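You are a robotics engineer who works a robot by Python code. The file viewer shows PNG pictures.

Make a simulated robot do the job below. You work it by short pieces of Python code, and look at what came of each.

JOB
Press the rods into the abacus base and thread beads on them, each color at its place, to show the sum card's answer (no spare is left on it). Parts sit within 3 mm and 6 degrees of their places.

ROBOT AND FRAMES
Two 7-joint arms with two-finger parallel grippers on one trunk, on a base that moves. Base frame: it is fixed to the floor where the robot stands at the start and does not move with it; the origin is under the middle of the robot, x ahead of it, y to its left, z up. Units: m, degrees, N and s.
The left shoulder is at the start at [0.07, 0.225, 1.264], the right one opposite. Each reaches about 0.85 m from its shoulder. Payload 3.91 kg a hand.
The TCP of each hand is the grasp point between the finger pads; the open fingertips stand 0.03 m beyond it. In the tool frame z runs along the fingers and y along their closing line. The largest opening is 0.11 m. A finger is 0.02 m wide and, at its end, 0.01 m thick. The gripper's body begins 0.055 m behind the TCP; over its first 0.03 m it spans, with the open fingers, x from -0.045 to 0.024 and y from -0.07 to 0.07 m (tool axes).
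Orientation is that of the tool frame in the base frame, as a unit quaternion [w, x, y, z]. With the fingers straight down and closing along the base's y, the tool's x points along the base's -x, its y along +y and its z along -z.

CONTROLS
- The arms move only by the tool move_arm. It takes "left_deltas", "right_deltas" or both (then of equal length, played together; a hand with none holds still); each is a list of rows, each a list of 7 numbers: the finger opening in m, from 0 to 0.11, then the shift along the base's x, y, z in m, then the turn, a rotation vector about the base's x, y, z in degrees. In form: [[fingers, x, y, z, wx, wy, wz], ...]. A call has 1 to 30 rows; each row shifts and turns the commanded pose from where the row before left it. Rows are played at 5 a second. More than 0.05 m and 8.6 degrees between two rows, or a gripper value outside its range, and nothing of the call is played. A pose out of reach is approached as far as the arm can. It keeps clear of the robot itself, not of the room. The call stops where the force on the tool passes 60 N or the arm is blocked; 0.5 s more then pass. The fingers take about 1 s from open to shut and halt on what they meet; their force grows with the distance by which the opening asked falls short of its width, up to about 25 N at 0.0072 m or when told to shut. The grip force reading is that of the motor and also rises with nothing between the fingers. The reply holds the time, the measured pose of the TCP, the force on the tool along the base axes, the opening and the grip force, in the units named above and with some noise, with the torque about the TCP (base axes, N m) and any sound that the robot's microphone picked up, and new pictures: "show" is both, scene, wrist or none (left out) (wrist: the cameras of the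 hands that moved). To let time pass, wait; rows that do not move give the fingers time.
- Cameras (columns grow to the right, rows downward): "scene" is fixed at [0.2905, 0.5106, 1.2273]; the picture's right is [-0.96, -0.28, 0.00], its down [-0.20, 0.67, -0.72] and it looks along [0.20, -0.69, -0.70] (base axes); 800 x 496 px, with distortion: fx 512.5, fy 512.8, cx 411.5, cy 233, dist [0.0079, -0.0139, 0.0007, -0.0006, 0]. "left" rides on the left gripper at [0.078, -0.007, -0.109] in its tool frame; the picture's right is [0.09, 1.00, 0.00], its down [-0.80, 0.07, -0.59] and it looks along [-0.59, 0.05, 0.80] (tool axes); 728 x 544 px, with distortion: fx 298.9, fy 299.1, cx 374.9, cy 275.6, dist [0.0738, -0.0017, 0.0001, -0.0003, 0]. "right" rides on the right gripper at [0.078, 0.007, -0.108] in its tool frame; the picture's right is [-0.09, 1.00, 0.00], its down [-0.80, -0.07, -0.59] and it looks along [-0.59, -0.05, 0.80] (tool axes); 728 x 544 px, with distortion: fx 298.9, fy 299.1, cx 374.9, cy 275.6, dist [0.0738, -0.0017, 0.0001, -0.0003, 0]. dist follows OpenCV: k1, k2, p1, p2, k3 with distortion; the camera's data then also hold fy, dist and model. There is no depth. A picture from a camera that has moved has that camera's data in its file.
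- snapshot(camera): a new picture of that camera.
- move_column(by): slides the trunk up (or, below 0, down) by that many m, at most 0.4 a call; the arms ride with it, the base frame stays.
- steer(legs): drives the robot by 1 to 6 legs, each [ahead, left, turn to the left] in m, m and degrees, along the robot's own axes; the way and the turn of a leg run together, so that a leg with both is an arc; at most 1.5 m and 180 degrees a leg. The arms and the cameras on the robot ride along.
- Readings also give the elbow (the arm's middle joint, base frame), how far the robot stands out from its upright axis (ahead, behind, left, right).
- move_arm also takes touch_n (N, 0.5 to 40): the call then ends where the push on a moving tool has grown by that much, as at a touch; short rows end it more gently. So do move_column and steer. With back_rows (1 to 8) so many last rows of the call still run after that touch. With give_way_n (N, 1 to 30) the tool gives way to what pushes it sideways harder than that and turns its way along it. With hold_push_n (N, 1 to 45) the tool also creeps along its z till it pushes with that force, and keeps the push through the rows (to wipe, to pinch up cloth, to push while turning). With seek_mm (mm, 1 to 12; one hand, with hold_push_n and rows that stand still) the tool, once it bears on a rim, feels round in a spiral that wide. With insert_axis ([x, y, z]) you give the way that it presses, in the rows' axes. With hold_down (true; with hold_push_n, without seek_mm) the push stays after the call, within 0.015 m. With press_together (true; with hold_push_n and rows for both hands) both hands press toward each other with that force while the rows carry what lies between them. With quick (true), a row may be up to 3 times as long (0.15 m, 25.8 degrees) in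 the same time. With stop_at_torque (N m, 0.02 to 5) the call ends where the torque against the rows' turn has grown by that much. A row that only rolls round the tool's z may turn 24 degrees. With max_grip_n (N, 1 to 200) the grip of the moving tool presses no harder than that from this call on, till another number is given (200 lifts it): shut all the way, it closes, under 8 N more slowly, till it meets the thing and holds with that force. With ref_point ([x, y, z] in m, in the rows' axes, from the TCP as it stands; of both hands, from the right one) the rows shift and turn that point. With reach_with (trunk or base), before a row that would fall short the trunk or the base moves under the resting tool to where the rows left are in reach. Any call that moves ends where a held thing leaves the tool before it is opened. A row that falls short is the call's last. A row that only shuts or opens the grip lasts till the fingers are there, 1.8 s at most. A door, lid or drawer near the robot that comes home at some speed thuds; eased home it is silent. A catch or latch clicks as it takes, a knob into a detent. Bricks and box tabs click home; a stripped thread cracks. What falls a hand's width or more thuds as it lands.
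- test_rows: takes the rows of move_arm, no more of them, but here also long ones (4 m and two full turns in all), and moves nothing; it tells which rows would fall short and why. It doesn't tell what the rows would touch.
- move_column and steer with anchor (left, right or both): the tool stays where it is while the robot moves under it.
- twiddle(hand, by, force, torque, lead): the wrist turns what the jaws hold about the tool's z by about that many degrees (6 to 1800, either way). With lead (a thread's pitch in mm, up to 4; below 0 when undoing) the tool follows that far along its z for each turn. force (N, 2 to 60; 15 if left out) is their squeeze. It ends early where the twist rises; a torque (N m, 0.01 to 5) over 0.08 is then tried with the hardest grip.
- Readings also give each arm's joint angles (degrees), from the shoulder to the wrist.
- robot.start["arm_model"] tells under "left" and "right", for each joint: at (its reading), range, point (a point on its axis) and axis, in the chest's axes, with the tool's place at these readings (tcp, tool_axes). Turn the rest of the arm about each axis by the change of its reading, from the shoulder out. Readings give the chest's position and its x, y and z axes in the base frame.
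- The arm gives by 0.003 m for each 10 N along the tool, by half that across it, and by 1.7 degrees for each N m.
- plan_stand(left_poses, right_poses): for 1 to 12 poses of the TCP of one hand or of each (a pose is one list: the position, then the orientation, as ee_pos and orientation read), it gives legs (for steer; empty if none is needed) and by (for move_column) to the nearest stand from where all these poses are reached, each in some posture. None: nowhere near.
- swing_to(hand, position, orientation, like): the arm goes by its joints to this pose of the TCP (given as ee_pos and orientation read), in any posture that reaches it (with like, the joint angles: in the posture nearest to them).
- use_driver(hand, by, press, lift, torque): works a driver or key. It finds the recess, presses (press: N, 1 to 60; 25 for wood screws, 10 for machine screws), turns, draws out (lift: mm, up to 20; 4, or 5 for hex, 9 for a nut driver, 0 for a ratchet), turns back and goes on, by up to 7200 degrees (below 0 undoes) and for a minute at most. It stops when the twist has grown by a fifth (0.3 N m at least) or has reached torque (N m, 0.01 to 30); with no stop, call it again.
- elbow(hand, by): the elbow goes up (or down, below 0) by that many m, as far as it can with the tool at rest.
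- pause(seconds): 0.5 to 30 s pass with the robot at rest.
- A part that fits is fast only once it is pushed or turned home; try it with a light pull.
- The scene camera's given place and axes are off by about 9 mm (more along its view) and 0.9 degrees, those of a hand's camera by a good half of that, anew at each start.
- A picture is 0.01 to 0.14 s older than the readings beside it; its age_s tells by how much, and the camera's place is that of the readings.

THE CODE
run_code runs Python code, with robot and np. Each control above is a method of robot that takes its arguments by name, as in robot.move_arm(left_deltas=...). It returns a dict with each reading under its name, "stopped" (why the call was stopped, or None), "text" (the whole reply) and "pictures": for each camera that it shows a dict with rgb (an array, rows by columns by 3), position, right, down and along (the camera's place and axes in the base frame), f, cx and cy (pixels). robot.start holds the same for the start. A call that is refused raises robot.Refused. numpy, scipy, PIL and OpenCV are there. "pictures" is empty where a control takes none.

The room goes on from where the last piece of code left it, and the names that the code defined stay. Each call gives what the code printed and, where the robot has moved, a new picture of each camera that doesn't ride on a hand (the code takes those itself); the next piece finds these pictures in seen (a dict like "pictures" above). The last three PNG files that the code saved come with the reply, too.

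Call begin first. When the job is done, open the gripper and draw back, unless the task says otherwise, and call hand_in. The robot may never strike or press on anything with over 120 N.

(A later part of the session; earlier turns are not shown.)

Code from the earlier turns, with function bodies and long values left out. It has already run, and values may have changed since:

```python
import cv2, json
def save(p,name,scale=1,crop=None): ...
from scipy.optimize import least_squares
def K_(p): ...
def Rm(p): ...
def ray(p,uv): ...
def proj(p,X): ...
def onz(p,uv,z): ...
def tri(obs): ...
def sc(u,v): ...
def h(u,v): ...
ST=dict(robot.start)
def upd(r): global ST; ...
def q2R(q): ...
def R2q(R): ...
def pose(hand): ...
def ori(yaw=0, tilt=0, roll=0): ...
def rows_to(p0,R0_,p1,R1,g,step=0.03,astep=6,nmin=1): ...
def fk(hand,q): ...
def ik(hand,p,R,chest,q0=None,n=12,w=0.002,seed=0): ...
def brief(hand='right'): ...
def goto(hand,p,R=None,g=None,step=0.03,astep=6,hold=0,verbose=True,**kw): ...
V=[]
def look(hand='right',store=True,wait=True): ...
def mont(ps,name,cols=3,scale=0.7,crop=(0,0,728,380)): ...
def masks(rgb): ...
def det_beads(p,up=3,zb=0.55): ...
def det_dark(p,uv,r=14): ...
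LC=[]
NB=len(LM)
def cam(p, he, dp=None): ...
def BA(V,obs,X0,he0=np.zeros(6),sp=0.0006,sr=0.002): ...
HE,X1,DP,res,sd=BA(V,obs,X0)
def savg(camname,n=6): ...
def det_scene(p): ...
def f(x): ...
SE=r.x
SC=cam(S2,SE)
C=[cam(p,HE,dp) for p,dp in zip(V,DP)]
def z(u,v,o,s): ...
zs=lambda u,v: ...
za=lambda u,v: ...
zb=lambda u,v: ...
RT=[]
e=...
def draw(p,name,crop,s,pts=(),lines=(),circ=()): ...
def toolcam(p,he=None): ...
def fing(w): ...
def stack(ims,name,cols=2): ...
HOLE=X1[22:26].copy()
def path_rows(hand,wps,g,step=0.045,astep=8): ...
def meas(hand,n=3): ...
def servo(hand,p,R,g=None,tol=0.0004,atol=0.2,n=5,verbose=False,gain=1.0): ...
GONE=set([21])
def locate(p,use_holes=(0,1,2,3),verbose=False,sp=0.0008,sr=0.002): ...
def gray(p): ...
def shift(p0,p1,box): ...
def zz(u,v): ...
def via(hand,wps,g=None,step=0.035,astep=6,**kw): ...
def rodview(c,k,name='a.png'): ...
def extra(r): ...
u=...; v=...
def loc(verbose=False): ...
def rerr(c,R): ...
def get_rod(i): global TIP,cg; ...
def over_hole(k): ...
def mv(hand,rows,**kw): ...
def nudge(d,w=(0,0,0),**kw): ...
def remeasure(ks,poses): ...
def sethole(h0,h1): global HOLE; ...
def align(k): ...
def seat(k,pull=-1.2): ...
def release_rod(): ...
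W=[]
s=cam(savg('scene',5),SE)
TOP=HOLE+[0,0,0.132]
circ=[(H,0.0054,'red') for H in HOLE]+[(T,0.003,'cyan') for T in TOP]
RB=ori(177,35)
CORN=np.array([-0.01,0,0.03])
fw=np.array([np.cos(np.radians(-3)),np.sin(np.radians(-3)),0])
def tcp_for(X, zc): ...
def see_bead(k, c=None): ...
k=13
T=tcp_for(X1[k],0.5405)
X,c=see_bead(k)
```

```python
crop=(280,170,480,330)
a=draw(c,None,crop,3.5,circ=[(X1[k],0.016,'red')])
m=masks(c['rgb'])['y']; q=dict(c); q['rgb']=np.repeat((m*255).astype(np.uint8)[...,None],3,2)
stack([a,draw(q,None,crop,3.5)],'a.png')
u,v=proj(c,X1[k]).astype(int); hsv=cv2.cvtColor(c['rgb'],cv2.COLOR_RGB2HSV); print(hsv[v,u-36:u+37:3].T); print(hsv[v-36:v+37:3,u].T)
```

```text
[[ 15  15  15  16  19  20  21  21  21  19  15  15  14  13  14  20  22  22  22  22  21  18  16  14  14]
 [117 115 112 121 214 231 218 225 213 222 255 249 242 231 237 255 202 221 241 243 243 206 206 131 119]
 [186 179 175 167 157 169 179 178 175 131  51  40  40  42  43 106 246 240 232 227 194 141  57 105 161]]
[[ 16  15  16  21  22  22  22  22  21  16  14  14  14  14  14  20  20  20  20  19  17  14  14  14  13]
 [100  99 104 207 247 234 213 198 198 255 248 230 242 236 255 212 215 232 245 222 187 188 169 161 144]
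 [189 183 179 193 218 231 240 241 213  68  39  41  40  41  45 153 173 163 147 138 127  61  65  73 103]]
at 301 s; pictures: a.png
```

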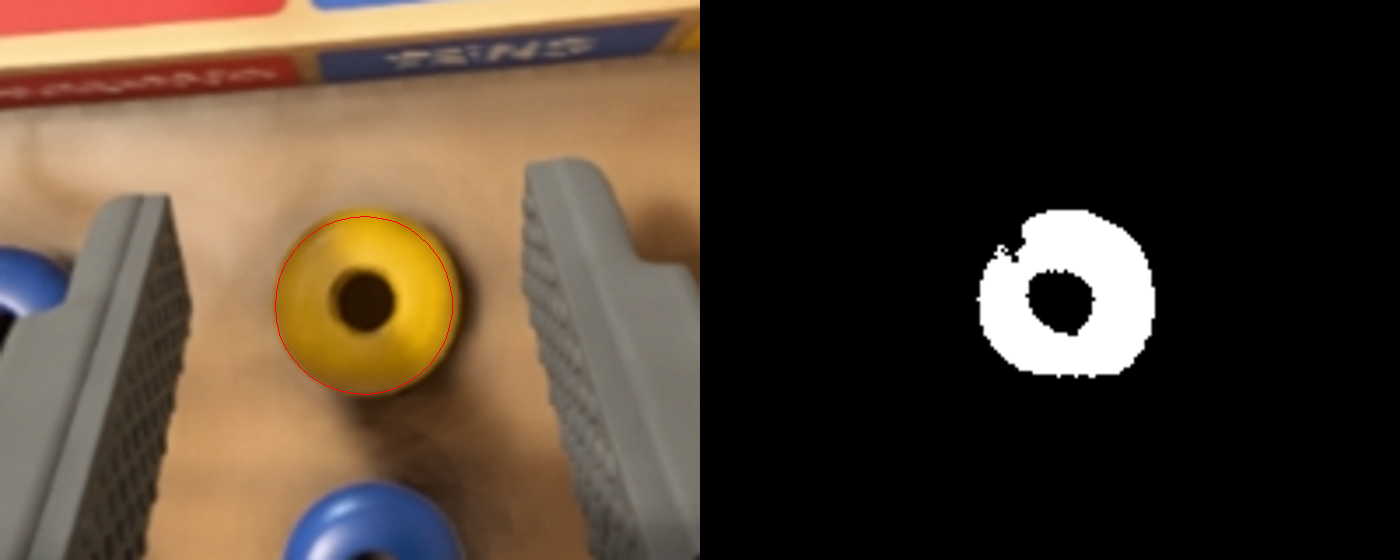

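```python
from scipy.ndimage import map_coordinates, gaussian_filter1d, gaussian_filter
def feat(rgb,col):
    f=np.asarray(rgb,float); R,G,B=f[...,0],f[...,1],f[...,2]; s=R+G+B+40
    return {'y':(G-B)/s,'r':(R-G)/s,'b':(B-R)/s,'g':(G-R)/s}[col]
def circfit(c,F,X,r0,dr,sign=-1,it=3,angs=None,rfix=None):
    # circle in the level plane through X; F falls (sign -1) or rises (+1) outward
    X=np.array(X,float); a=np.linspace(0,2*np.pi,72,endpoint=False) if angs is None else np.radians(angs)
    U=np.c_[np.cos(a),np.sin(a),0*a]; r=r0
    for i in range(it):
        rr=np.linspace(r-dr,r+dr,61)
        uv=proj(c,(X+U[:,None,:]*rr[None,:,None]).reshape(-1,3))
        S=map_coordinates(F,[uv[:,1],uv[:,0]],order=1,mode='nearest').reshape(len(a),-1)
        D=sign*gaussian_filter1d(S,max(1,0.0004/(rr[1]-rr[0])),axis=1,order=1,mode='nearest')
        j=D.argmax(1); w=D.max(1); ok=(j>0)&(j<60)&(w>0.3*np.median(w))
        if ok.sum()<10: return None,None,0
        Pp=(X+U*rr[j][:,None])[ok,:2]
        f=lambda x:np.r_[np.linalg.norm(Pp-x[:2],axis=1)-x[2],(x[2]-r0)*(0.3 if rfix is None else rfix)]*1000
        s=least_squares(f,np.r_[X[:2],r],loss='cauchy',f_scale=0.25,x_scale=.001)
        X[:2]=s.x[:2]; r=s.x[2]; dr=max(dr*0.55,0.0015)
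    return X,r,float(np.sum(np.abs(s.fun[:-1])<0.4)/len(a))
def see_bead(k):
    p=look(); c=cam(p,HE)
    X,r,q=circfit(c,feat(c['rgb'],LC[k]),[*X1[k][:2],0.5463],0.0164,0.006)
    assert X is not None and q>0.5 and abs(r-0.0164)<0.0012,(X,r,q)
    return X,c
X,c=see_bead(k); print(X-X1[k],brief())
e=tcp_for(X,0.5405)+[0,0,0.008]-pose('right')[0]; nudge(e,rerr(c,RB),touch_n=4)
X,c=see_bead(k); e=tcp_for(X,0.5405)-pose('right')[0]; print(e*1000,brief())
nudge([e[0],e[1],0])
for n in range(8):
    r=mv('right',[[0.048,0,0,-0.001,0,0,0]]*2,touch_n=2.5); P,R=pose('right'); print((P+R@CORN).round(4),ST['right_contact_force'],r['stopped'])
    if r['stopped'] or ST['right_contact_force'][2]>2.5: break
X,c=see_bead(k); print(X)
draw(c,'a.png',(280,170,480,330),4,pts=[(c['tcp']+c['Rt']@(CORN+[0,s_*0.024,0]),'red') for s_ in(-1,1)],circ=[(X,0.0164,'cyan')])
s=cam(savg('scene',3),SE); u,v=proj(s,X1[k]).astype(int); draw(s,'s.png',(u-50,v-70,u+70,v+30),8)
```

```text
[ 0.0002 -0.0013 -0.0012] t=301.5 p=[ 0.5595 -0.2101  0.6098] z=[ 0.5749 -0.0373 -0.8174] F=[0.2, -0.4, 0.5] T=[0.01, 0.01, -0.02] w=0.0479 ff=0.0 j=[80.1, 43.7, -118.8, 94.2, -29.2, -36.0, -47.8] stop=None
Traceback (most recent call last):
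  File "code39", line 29, in <module>
    X,c=see_bead(k); e=tcp_for(X,0.5405)-pose('right')[0]; print(e*1000,brief())
        ~~~~~~~~^^^
  File "code39", line 25, in see_bead
    assert X is not None and q>0.5 and abs(r-0.0164)<0.0012,(X,r,q)
           ^^^^^^^^^^^^^^^^^^^^^^^^^^^^^^^^^^^^^^^^^^^^^^^^
AssertionError: (array([ 0.5682, -0.209 ,  0.5463]), np.float64(0.01738245352710387), 0.20833333333333334)
at 304 s; pictures: scene
```

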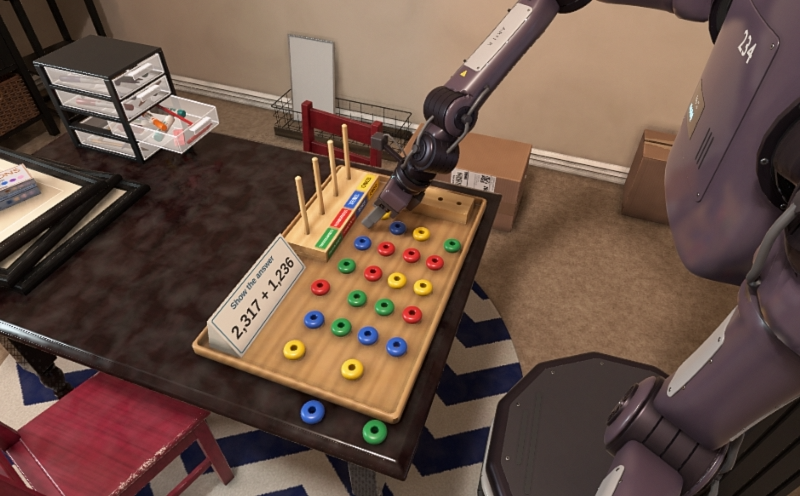

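```python
print(brief())
c=cam(V[-1],HE)
F=feat(c['rgb'],'y'); q=dict(c); q['rgb']=np.repeat(np.clip(F*600,0,255).astype(np.uint8)[...,None],3,2)
stack([draw(c,None,crop,3.5,circ=[(X1[k],0.016,'red')]),draw(q,None,crop,3.5)],'a.png')
s=cam(savg('scene',3),SE); u,v=proj(s,X1[k]).astype(int); draw(s,'s.png',(u-50,v-70,u+70,v+30),8)
```

```text
t=303.9 p=[ 0.5608 -0.212   0.5843] z=[ 0.5737 -0.0272 -0.8186] F=[0.2, -0.4, 0.5] T=[-0.03, 0.01, -0.01] w=0.0478 ff=0.2 j=[77.1, 42.0, -120.1, 90.4, -24.3, -34.9, -50.3] stop=None
at 304 s; pictures: a.png, s.png
```

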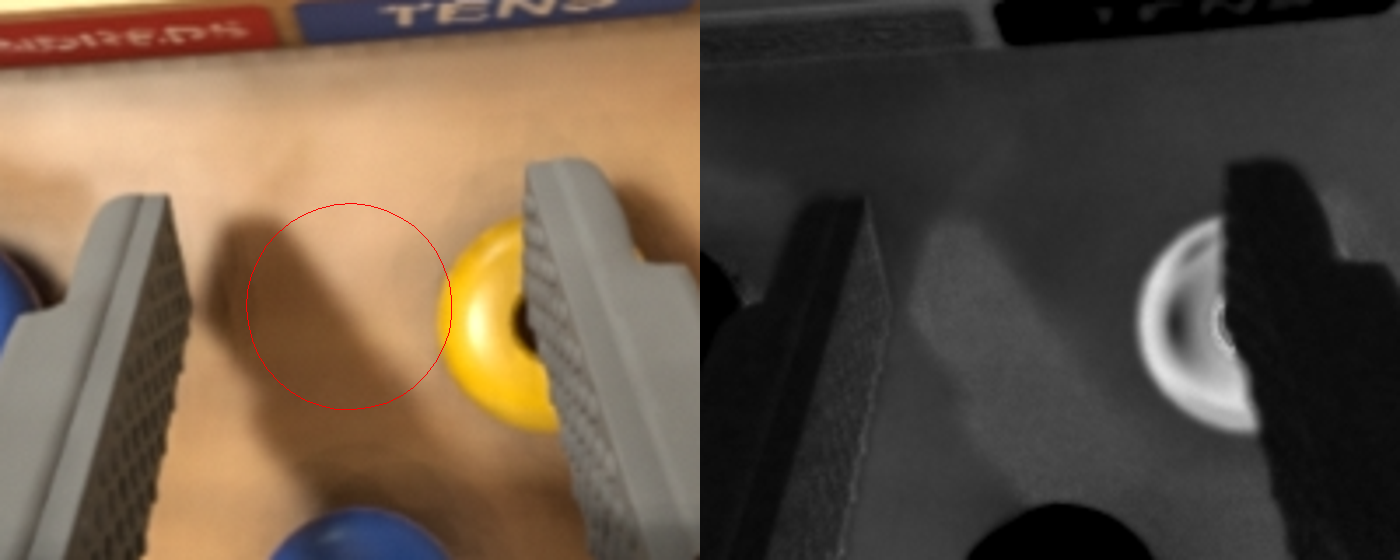

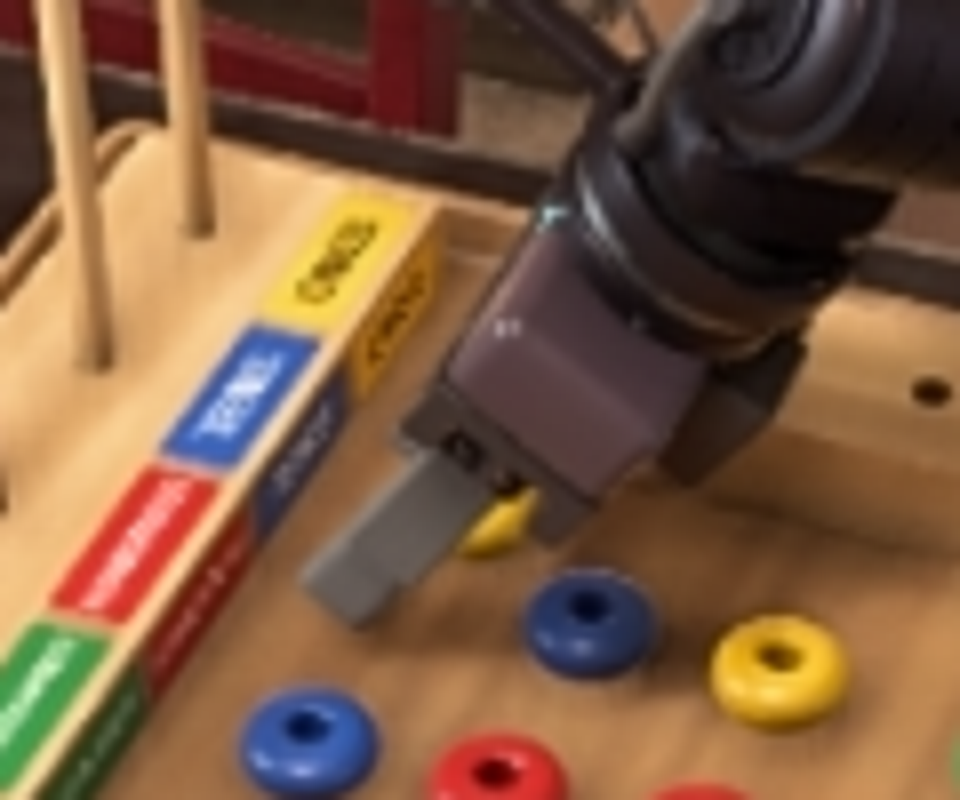

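```python
nudge([0,0,0.04])
via('right',[([0.53,-0.19,0.72],RB)],g=0.09)
def remap():
    s=cam(savg('scene',4),SE); out={}
    for j in range(NB):
        if j in GONE and j!=21: continue
        X,r,q=circfit(s,feat(s['rgb'],LC[j]),[*X1[j][:2],0.5463],0.0175,0.005)
        out[j]=(X,q)
    return s,out
GONE.add(13)
c=loc(True)
s=cam(savg('scene',4),SE)
circ=[(X1[j],0.0164,'white') for j in range(NB)]+[(H,0.0054,'red') for H in HOLE]+[(T,0.003,'cyan') for T in TOP]
draw(c,'a.png',(60,0,660,350),2.2,circ=circ)
draw(s,'s.png',(260,115,500,400),4,circ=circ)
X,r,q=circfit(c,feat(c['rgb'],'y'),[0.565,-0.243,0.5463],0.0164,0.006); print(X,r,q)
```

```text
loc n 7 dp [ 0.55 -0.64  0.08] [-0.03 -0.03 -0.02] rms 0.18
[ 0.5616 -0.2411  0.5463] 0.016800220735504055 0.8472222222222222
at 307 s; pictures: scene, a.png, s.png
```

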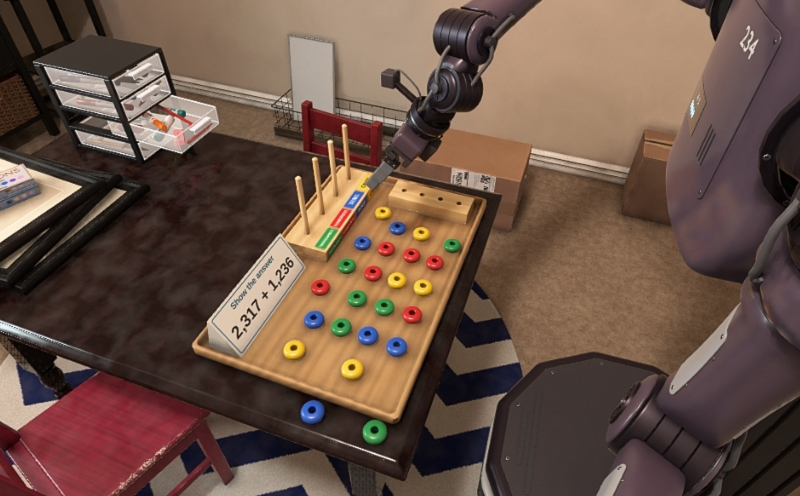

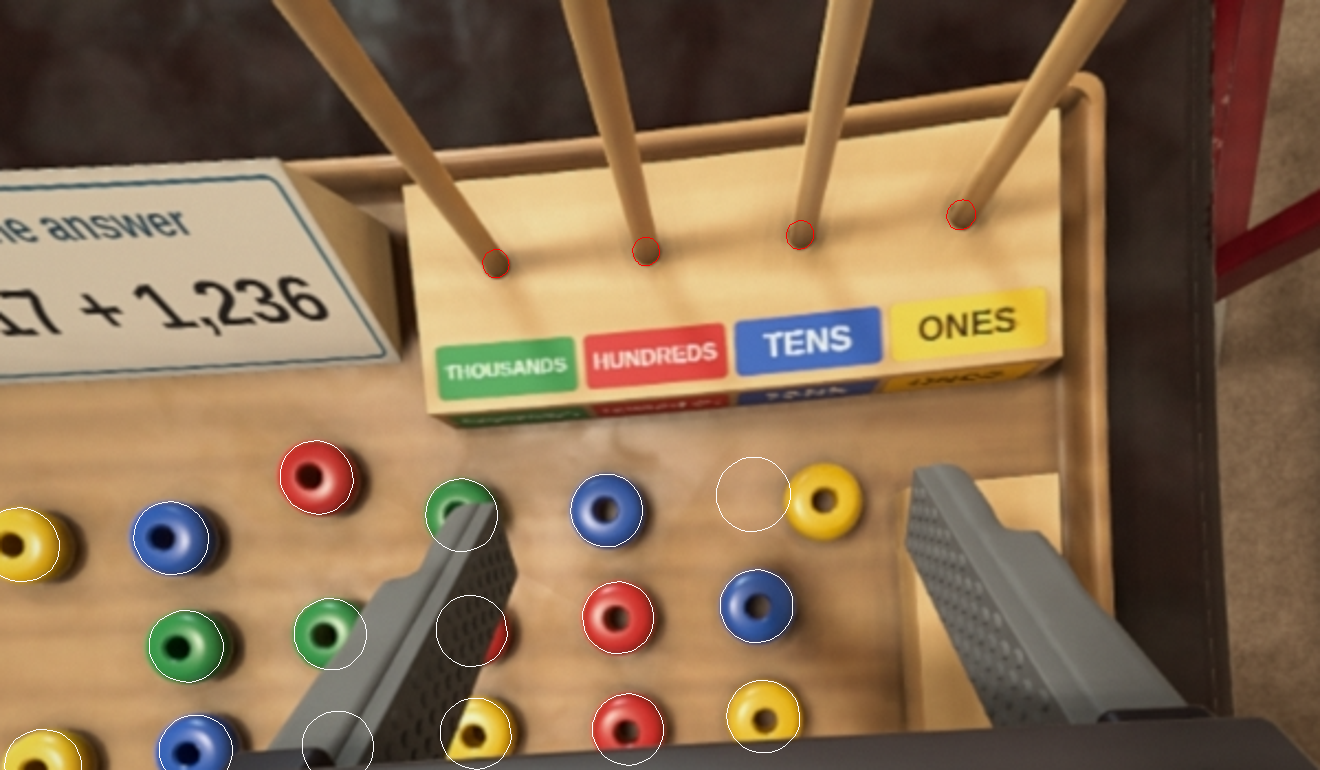

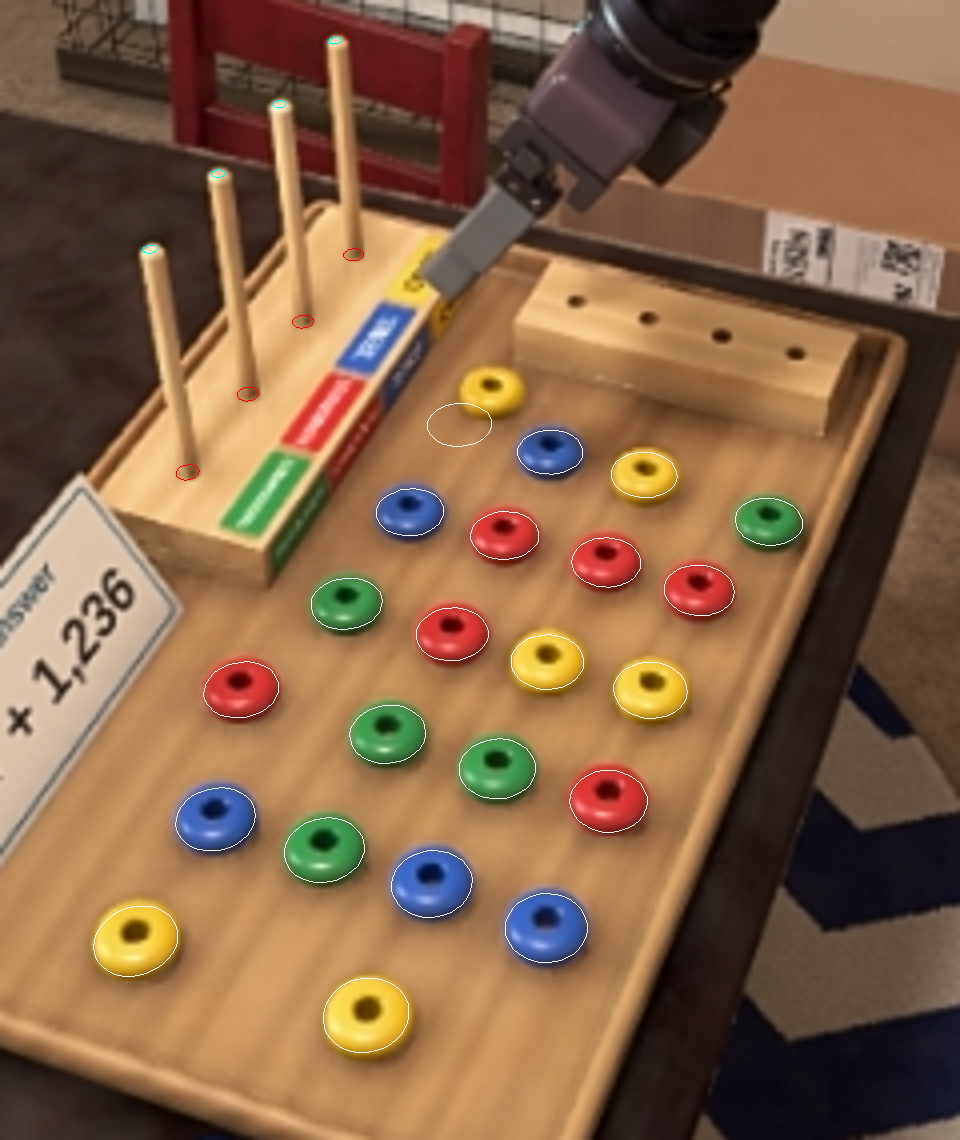

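```python
X1[13]=X
def tcp_for(X,zc,R):
    f=R[:,2].copy(); f[2]=0; f/=np.linalg.norm(f)
    return np.array([X[0],X[1],zc])-0.001*f-R@CORN
def see_bead(k):
    p=look(store=False); c=cam(p,HE)
    X,r,q=circfit(c,feat(c['rgb'],LC[k]),[*X1[k][:2],0.5463],0.0164,0.006)
    global LASTC; LASTC=c
    assert X is not None and q>0.5 and abs(r-0.0164)<0.0013,(X,r,q)
    return X,c
R=ori(145,35); k=13
T=tcp_for(X1[k],0.5405,R)
via('right',[([T[0],T[1],0.68],R),(T+[0,0,0.04],R)],g=0.046)
X,c=see_bead(k); print(X-X1[k],brief())
e=tcp_for(X,0.5405,R)+[0,0,0.02]-pose('right')[0]; r=nudge(e,rerr(c,R),touch_n=4); print(r['stopped'])
X,c=see_bead(k); e=tcp_for(X,0.5405,R)+[0,0,0.006]-pose('right')[0]; print(e*1000,brief()); r=nudge(e*[.7,.7,1],touch_n=4); print(r['stopped'])
X,c=see_bead(k); e=tcp_for(X,0.5405,R)-pose('right')[0]; print(e*1000,brief())
for n in range(8):
    r=mv('right',[[0.046,0,0,-0.001,0,0,0]]*2,touch_n=2.5); P,Q=pose('right'); print((P+Q@CORN).round(4),ST['right_contact_force'],r['stopped'])
    if r['stopped'] or ST['right_contact_force'][2]>2.5: break
X,c=see_bead(k); print(X,c['Rt'].T@(X-c['tcp']))
draw(c,'a.png',(250,170,520,340),4,pts=[(c['tcp']+c['Rt']@(CORN+[0,s_*0.023,0]),'red') for s_ in(-1,1)],circ=[(X,0.0164,'cyan')])
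s=cam(savg('scene',3),SE); u,v=proj(s,X1[k]).astype(int); draw(s,'s.png',(u-50,v-70,u+70,v+30),6)
```

```text
[ 0.0004 -0.002   0.    ] t=309.0 p=[ 0.555  -0.2345  0.612 ] z=[ 0.4724 -0.3239 -0.8197] F=[0.5, -0.7, -0.1] T=[0.03, 0.0, -0.01] w=0.0463 ff=0.0 j=[75.7, 35.3, -109.9, 86.1, -56.6, -44.3, -7.0] stop=None
stopped in row 3 (right hand): the force on the tool changed by as much as was asked; the commanded pose now lies on the row's line, as far along as the tool got
[ -0.7436   0.7362 -19.3897] t=311.0 p=[ 0.5548 -0.2367  0.5962] z=[ 0.4746 -0.3226 -0.8189] F=[-0.7, 0.1, -0.2] T=[0.0, -0.01, 0.02] w=0.0463 ff=0.1 j=[74.2, 34.7, -110.8, 84.4, -53.7, -44.6, -8.5] stop=None
stopped in row 1 (right hand): the force on the tool changed by as much as was asked; the commanded pose now lies on the row's line, as far along as the tool got
[  0.2231   3.1512 -25.2897] t=312.4 p=[ 0.5536 -0.2383  0.5961] z=[ 0.4735 -0.3247 -0.8187] F=[0.1, -0.1, -0.2] T=[-0.04, 0.02, 0.0] w=0.0463 ff=0.0 j=[74.1, 34.7, -110.8, 84.2, -53.6, -44.6, -8.7] stop=None
[ 0.5611 -0.2432  0.5656] [-0.6, 0.4, 0.7] stopped in row 2 (right hand): the force on the tool changed by as much as was asked; the commanded pose now lies on the row's line, as far along as the tool got
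[ 0.562  -0.2409  0.5463] [-0.0216 -0.0023  0.0455]
at 314 s; pictures: scene, a.png, s.png
```

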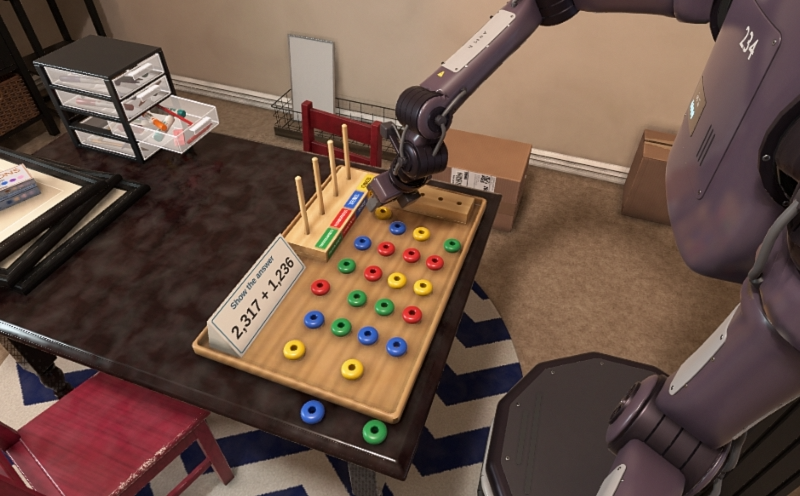

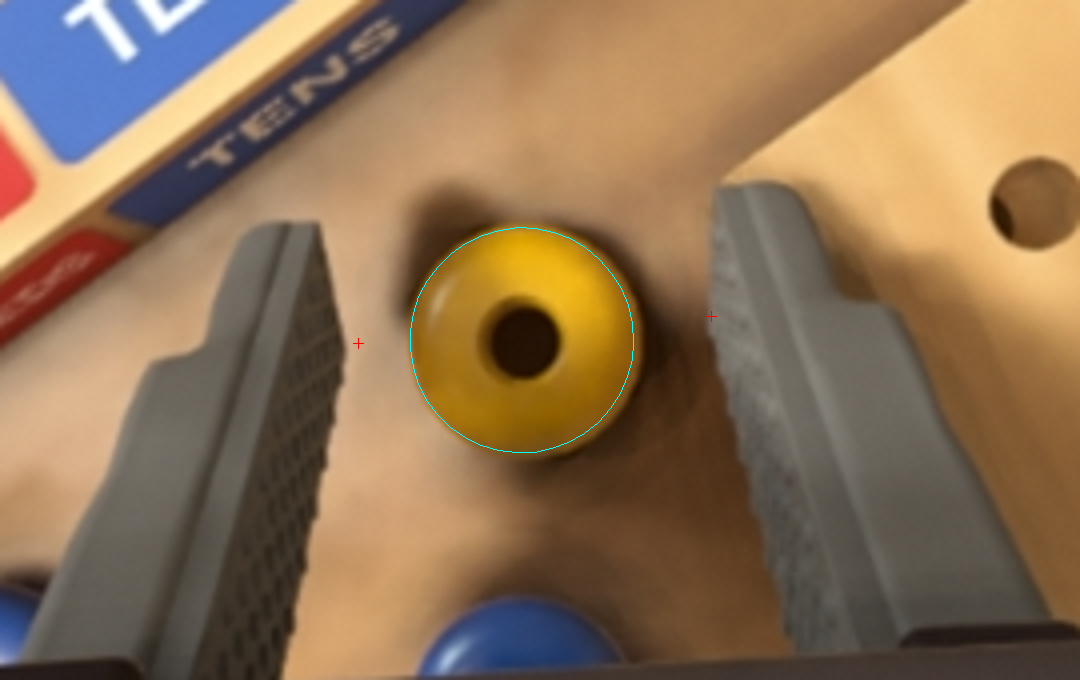

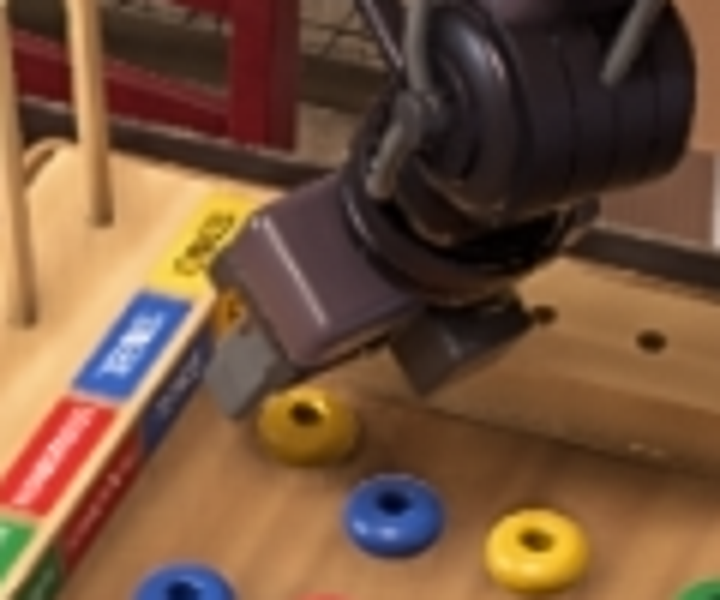

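```python
nudge([0,0,0.06])
R=ori(97,35)
T=tcp_for(X1[13],0.5405,R); print(T)
rows=path_rows('right',[([T[0],T[1],0.66],R),(T,R)],0.044); print(robot.test_rows(right_deltas=rows)['text'])
o=ik('right',T,R,np.array(ST['chest position']),q0=np.array(ST['right_joint angles']),n=1); 
for m,q in o: print(m,q,fk('right',q)[2]+ST['chest position'])
s=cam(savg('scene',4),SE)
print('holder corner',tri([(SC,zs(125,630)),(C[7],za(139,250)),(C[8],zb(78,482))])[0])
draw(s,'s.png',(375,165,485,235),8,circ=[([X_[0],X_[1],0.569],0.0055,'red') for X_ in RT],pts=[([0.5601,-0.275,0.5693],'cyan')])
```

```text
[ 0.5604 -0.2312  0.5708]
every row is in reach
21.893226354003204 [ 34.8731  14.2214 -39.4586  58.6593 -36.1858 -93.1068 -35.2304] [[ 0.0701 -0.1526  1.0495]
 [ 0.0701 -0.2226  1.0494]
 [ 0.1199 -0.2445  0.9777]
 [ 0.2505 -0.2835  0.8167]
 [ 0.5104 -0.1804  0.7582]
 [ 0.547  -0.1231  0.7265]
 [ 0.5508 -0.1544  0.6814]]
holder corner [ 0.5601 -0.275   0.5693]
at 316 s; pictures: scene, s.png
```

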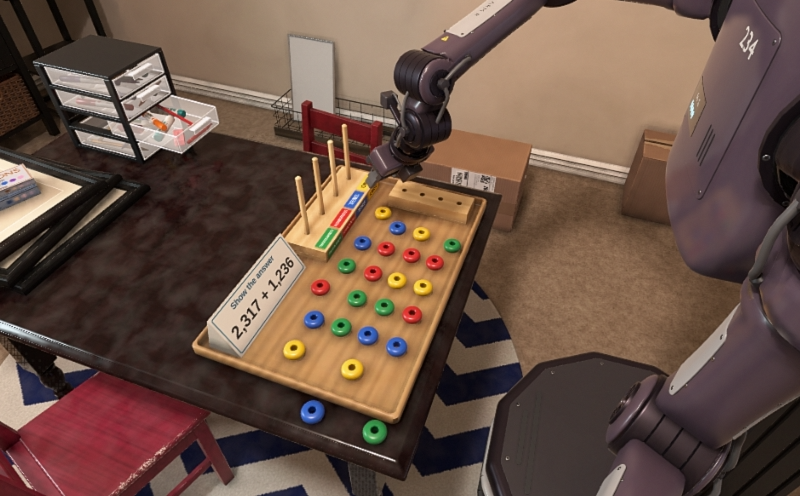

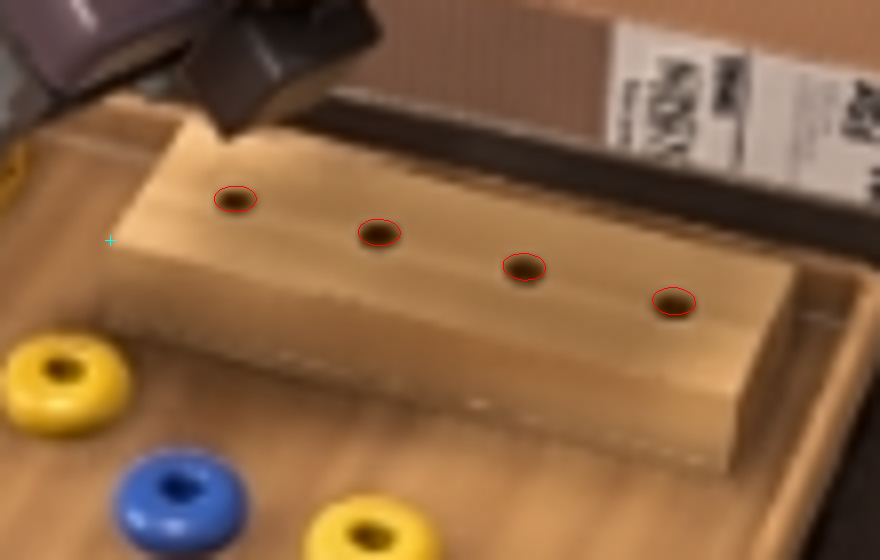

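```python
def must(r):
    assert not r['stopped'],r['stopped']
    return r
k=13
via('right',[([T[0]-0.01,T[1],0.66],R),(T+[0,0,0.04],R)],g=0.044)
X,c=see_bead(k); print(X-X1[k],brief())
e=tcp_for(X,0.5405,R)+[0,0,0.02]-pose('right')[0]; must(nudge(e*[.7,.7,1],rerr(c,R),touch_n=4))
X,c=see_bead(k); e=tcp_for(X,0.5405,R)+[0,0,0.006]-pose('right')[0]; print(e*1000,brief()); must(nudge(e*[.7,.7,1],touch_n=4))
X,c=see_bead(k); e=tcp_for(X,0.5405,R)-pose('right')[0]; print(e*1000,brief())
for n in range(8):
    r=mv('right',[[0.044,0,0,-0.001,0,0,0]]*2,touch_n=2.5); P,Q=pose('right'); print((P+Q@CORN).round(4),ST['right_contact_force'],r['stopped'])
    if r['stopped'] or ST['right_contact_force'][2]>2.5: break
X,c=see_bead(k); print(X,c['Rt'].T@(X-c['tcp']))
draw(c,'a.png',(250,170,520,340),4,pts=[(c['tcp']+c['Rt']@(CORN+[0,s_*0.022,0]),'red') for s_ in(-1,1)],circ=[(X,0.0164,'cyan')])
```

```text
[0.0011 0.     0.    ] t=318.8 p=[ 0.5635 -0.2293  0.6107] z=[ 0.0655 -0.5716 -0.8179] F=[-0.5, -0.1, -0.7] T=[-0.02, -0.01, 0.0] w=0.0443 ff=0.0 j=[79.9, 4.2, -126.8, 48.1, -78.6, -9.4, 44.2] stop=None
[ -0.2243   1.0701 -12.1897] t=320.6 p=[ 0.5598 -0.2327  0.589 ] z=[ 0.069  -0.5648 -0.8223] F=[-0.2, -0.3, 1.1] T=[-0.02, -0.01, 0.02] w=0.0443 ff=0.0 j=[77.2, 3.4, -127.6, 44.9, -76.3, -9.5, 42.7] stop=None
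[-0.1604 -0.0613 -7.3897] t=322.0 p=[ 0.5611 -0.2312  0.5782] z=[ 0.069  -0.5648 -0.8223] F=[0.2, 0.0, -0.1] T=[0.0, 0.0, -0.01] w=0.0443 ff=0.0 j=[75.4, 2.0, -128.1, 41.7, -75.3, -9.2, 41.7] stop=None
[ 0.5626 -0.2401  0.5457] [-0.8, -0.1, 0.1] None
[ 0.5623 -0.2401  0.5422] [-1.1, -0.2, 0.4] None
[ 0.5621 -0.241   0.5406] [-0.8, 0.2, -0.3] None
[ 0.5613 -0.2401  0.5397] [0.5, -0.7, -0.4] None
[ 0.5617 -0.24    0.5397] [-1.2, 0.3, 1.3] stopped in row 2 (right hand): the force on the tool changed by as much as was asked; the commanded pose now lies on the row's line, as far along as the tool got
[ 0.5623 -0.2418  0.5463] [-0.0048 -0.0008  0.0256]
at 327 s; pictures: scene, a.png
```

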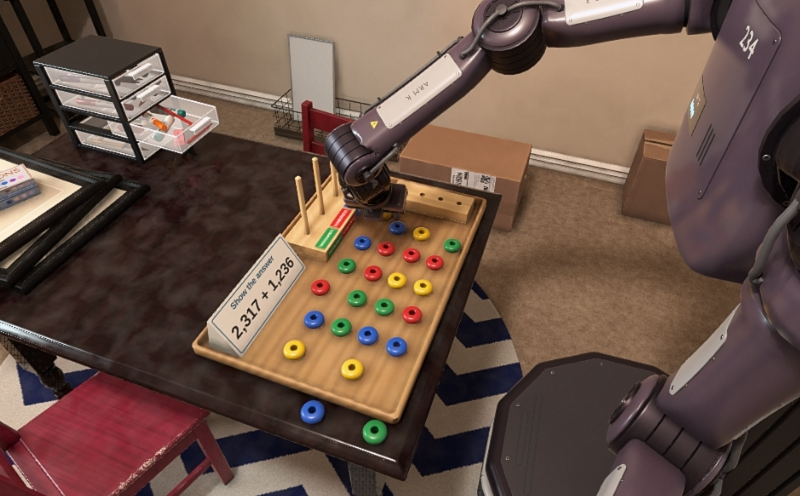

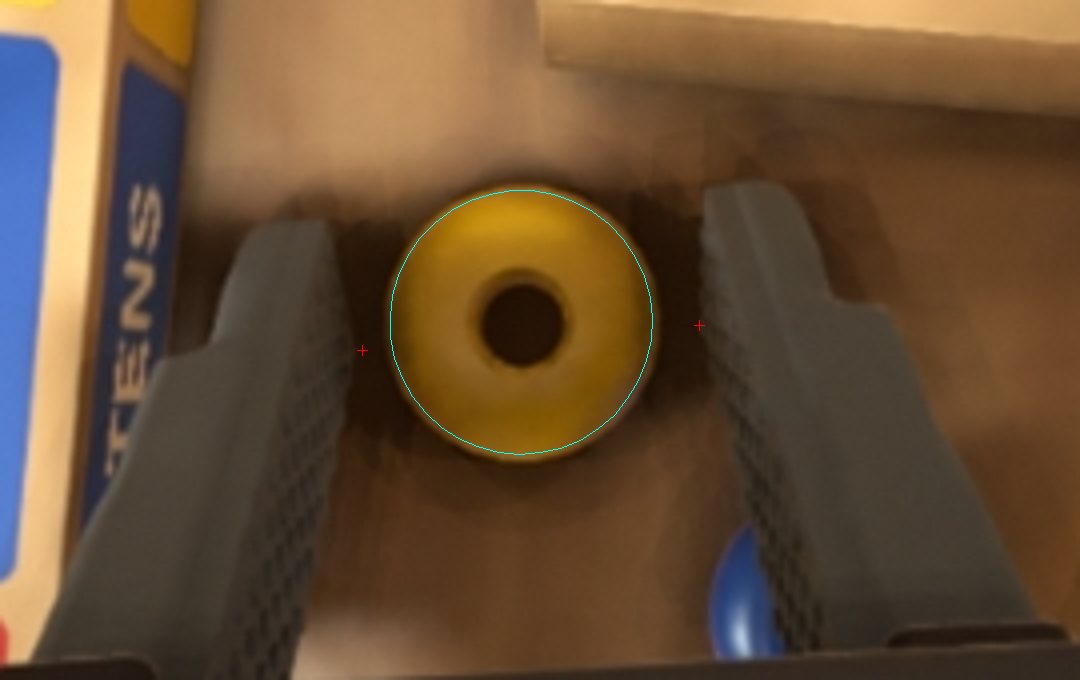

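```python
mv('right',[[0.044,0,0,0.0012,0,0,0]]+[[0.044,0,0,0,0,0,0]]); print(brief())
mv('right',[[0.037,0,0,0,0,0,0]]*2)
mv('right',[[0.0,0,0,0,0,0,0]]*3,max_grip_n=12); print(brief())
p1=look(store=False); c1=cam(p1,HE)
must(mv('right',[[0.0,0,0,0.01,0,0,0]]*2,touch_n=5))
via('right',[([0.55,-0.225,0.66],R),([0.55,-0.25,0.70],ori(150,35)),([0.58,-0.29,0.745],RB)])
p2=look(store=False); c2=cam(p2,HE); print(brief())
stack([draw(q,None,(310,180,450,320),5) for q in (c1,c2)],'a.png')
s=cam(savg('scene',4),SE); u,v=proj(s,c2['tcp']).astype(int); draw(s,'s.png',(u-50,v-30,u+30,v+45),10)
save(p2,'b.png',1.5)
```

```text
t=327.9 p=[ 0.5605 -0.2317  0.5705] z=[ 0.069  -0.5648 -0.8223] F=[0.2, 0.2, -0.2] T=[-0.02, 0.03, -0.02] w=0.0443 ff=0.1 j=[74.2, 1.4, -128.4, 40.0, -74.6, -9.2, 41.2] stop=None
t=330.3 p=[ 0.5607 -0.2305  0.5713] z=[ 0.0679 -0.5689 -0.8196] F=[-0.8, 0.8, 0.0] T=[-0.03, 0.01, 0.0] w=0.0334 ff=11.1 j=[74.2, 1.4, -128.4, 40.0, -74.8, -9.4, 41.3] stop=None
t=336.8 p=[ 0.5782 -0.2919  0.7424] z=[ 0.57   -0.0302 -0.8211] F=[-0.5, -0.1, 0.5] T=[0.01, -0.01, 0.02] w=0.0334 ff=11.4 j=[102.1, 58.5, -122.3, 103.0, -41.6, -22.9, -49.0] stop=None
at 337 s; pictures: scene, a.png, s.png, b.png
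```

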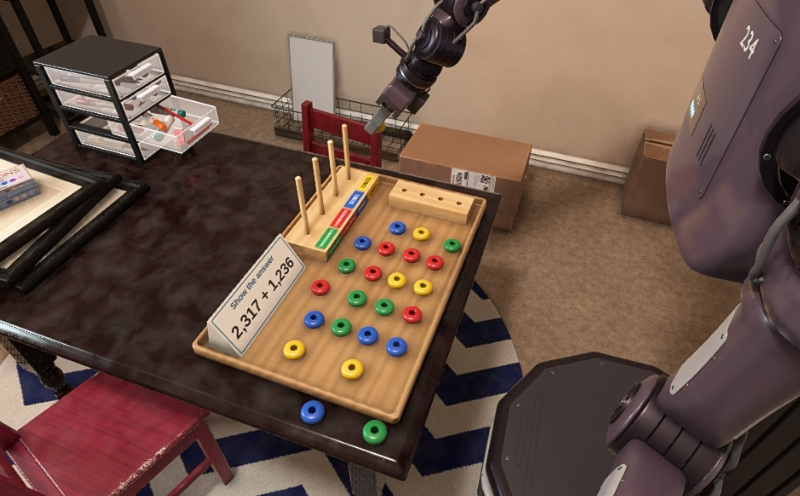

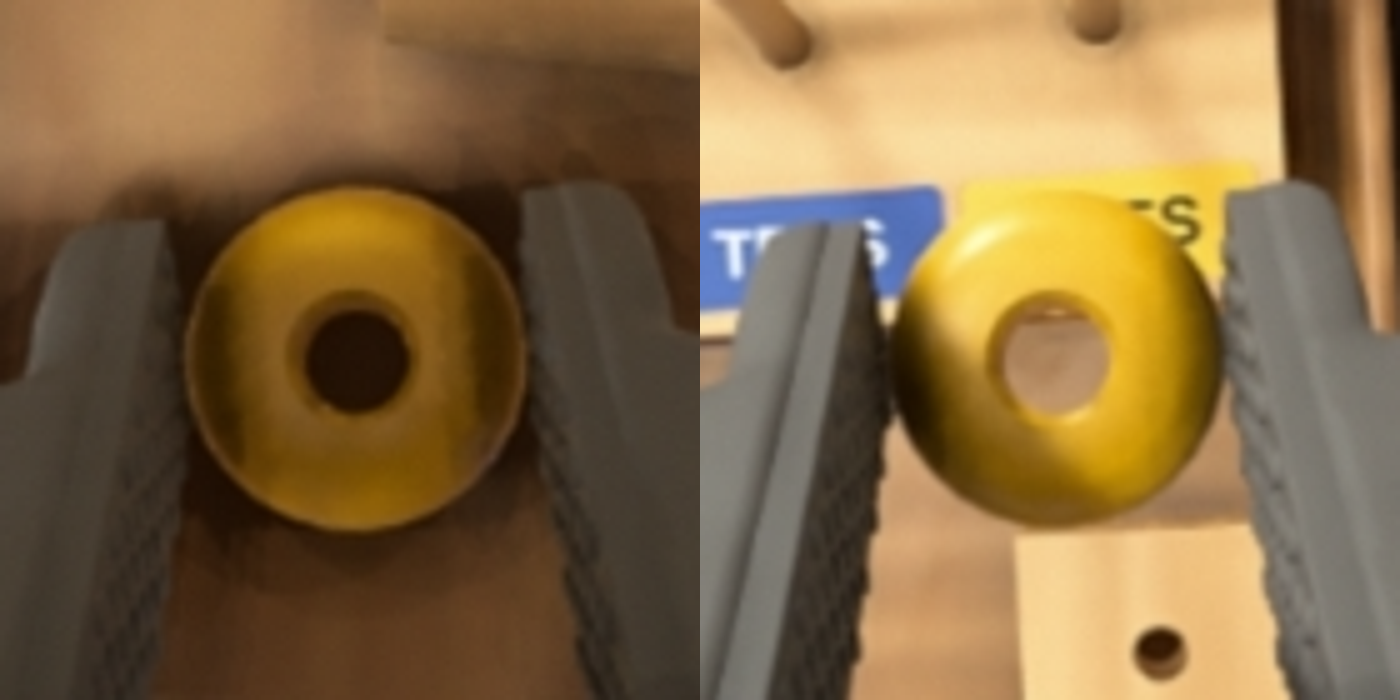

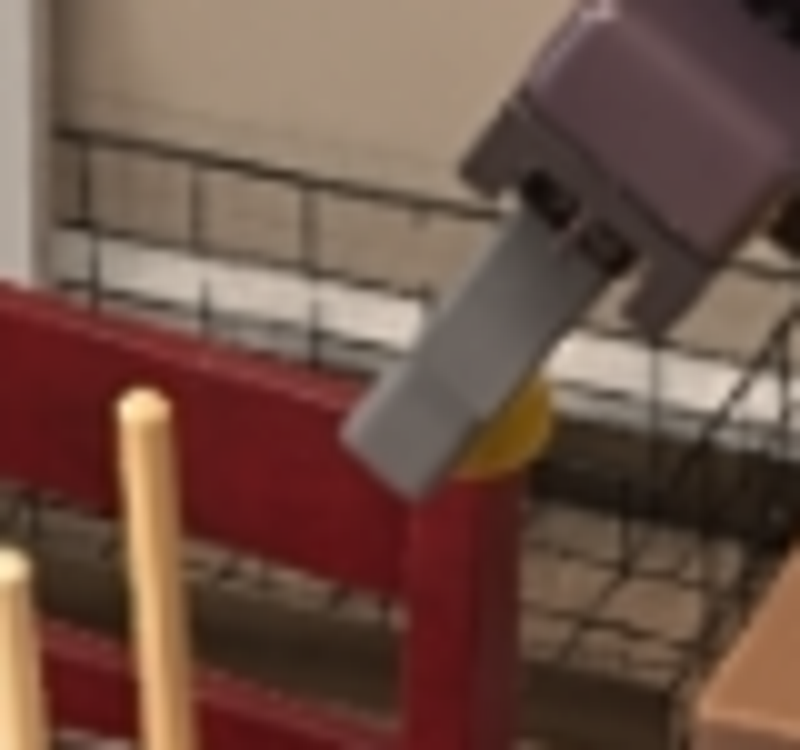

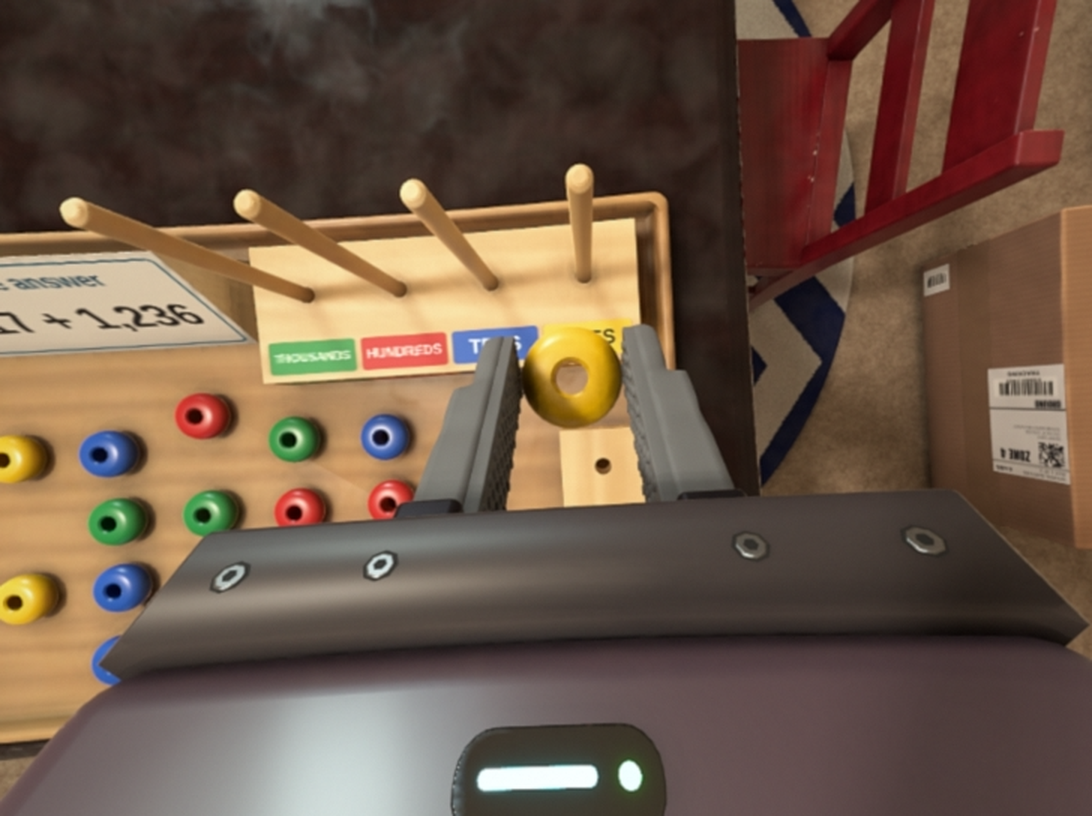

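```python
def bead_in_hand(c,col,B0):
    X0_=c['tcp']+c['Rt']@B0
    X,r,q=circfit(c,feat(c['rgb'],col),X0_,0.0166,0.003)
    return (None if X is None else c['Rt'].T@(X-c['tcp'])),r,q
X,r,q=circfit(c1,feat(c1['rgb'],'y'),[*X1[13][:2],0.5467],0.0166,0.004); BT=c1['Rt'].T@(X-c1['tcp']); print(BT,r,q)
print(bead_in_hand(c2,'y',BT))
def see_tops(c,ks=range(4),T0=None):
    out={}; g=gray(c); T0=TOP if T0 is None else T0
    for k in ks:
        X=T0[k]-[0,0,0.004]; d=X-c['position']; a0=np.degrees(np.arctan2(d[1],d[0]))
        uv=proj(c,X)
        if not(15<uv[0]<712 and uv[1]>15): continue
        Y,r,q=circfit(c,g,X,0.005,0.003,angs=a0+np.r_[np.linspace(-95,-55,12),np.linspace(55,95,12),np.linspace(-50,50,12)],rfix=3)
        if Y is not None: out[k]=(Y+[0,0,0.004],r,q)
    return out
for cc in [c2]+W:
    print({k:(((v[0]-TOP[k])*1000).round(1)[:2].tolist(),round(v[1]*1000,2),round(v[2],2)) for k,v in see_tops(cc).items()})
Tg=TOP[3]+[0,0,0.007+0.012]-RB@BT
via('right',[(Tg,RB)])
c=cam(look(store=False),HE); B=c['tcp']+c['Rt']@BT; print((B-TOP[3])*1000)
draw(c,'a.png',(100,160,520,350),3.4,circ=[(T,0.003,'cyan') for T in TOP]+[(B,0.006,'red')])
s=cam(savg('scene',4),SE); u,v=proj(s,TOP[3]).astype(int); draw(s,'s.png',(u-40,v-40,u+40,v+35),9)
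```

```text
[-0.0054  0.      0.0263] 0.01630108349492711 1.0
(array([-0.0053, -0.0004,  0.0263]), np.float64(0.016708226484655583), 0.7916666666666666)
{0: ([0.3, 1.6], np.float64(5.14), 1.0), 1: ([0.7, 0.9], np.float64(5.14), 1.0), 2: ([0.7, 0.3], np.float64(5.11), 1.0), 3: ([0.8, -0.3], np.float64(5.09), 1.0)}
{0: ([0.1, 0.5], np.float64(5.02), 1.0), 1: ([0.6, -0.5], np.float64(4.95), 0.81), 2: ([1.7, -1.6], np.float64(3.94), 0.89), 3: ([0.2, -2.2], np.float64(5.15), 1.0)}
{0: ([0.5, 1.2], np.float64(4.99), 0.64), 1: ([2.0, 0.7], np.float64(3.94), 0.72), 2: ([0.8, -0.4], np.float64(5.03), 0.61), 3: ([-0.7, -1.3], np.float64(6.19), 0.83)}
{0: ([1.1, 1.5], np.float64(5.18), 1.0), 1: ([1.6, 0.4], np.float64(5.13), 1.0), 2: ([1.7, -0.7], np.float64(5.08), 1.0), 3: ([1.7, -1.9], np.float64(5.12), 1.0)}
[ 1.0262 -0.3651 19.5585]
at 338 s; pictures: scene, a.png, s.png
```

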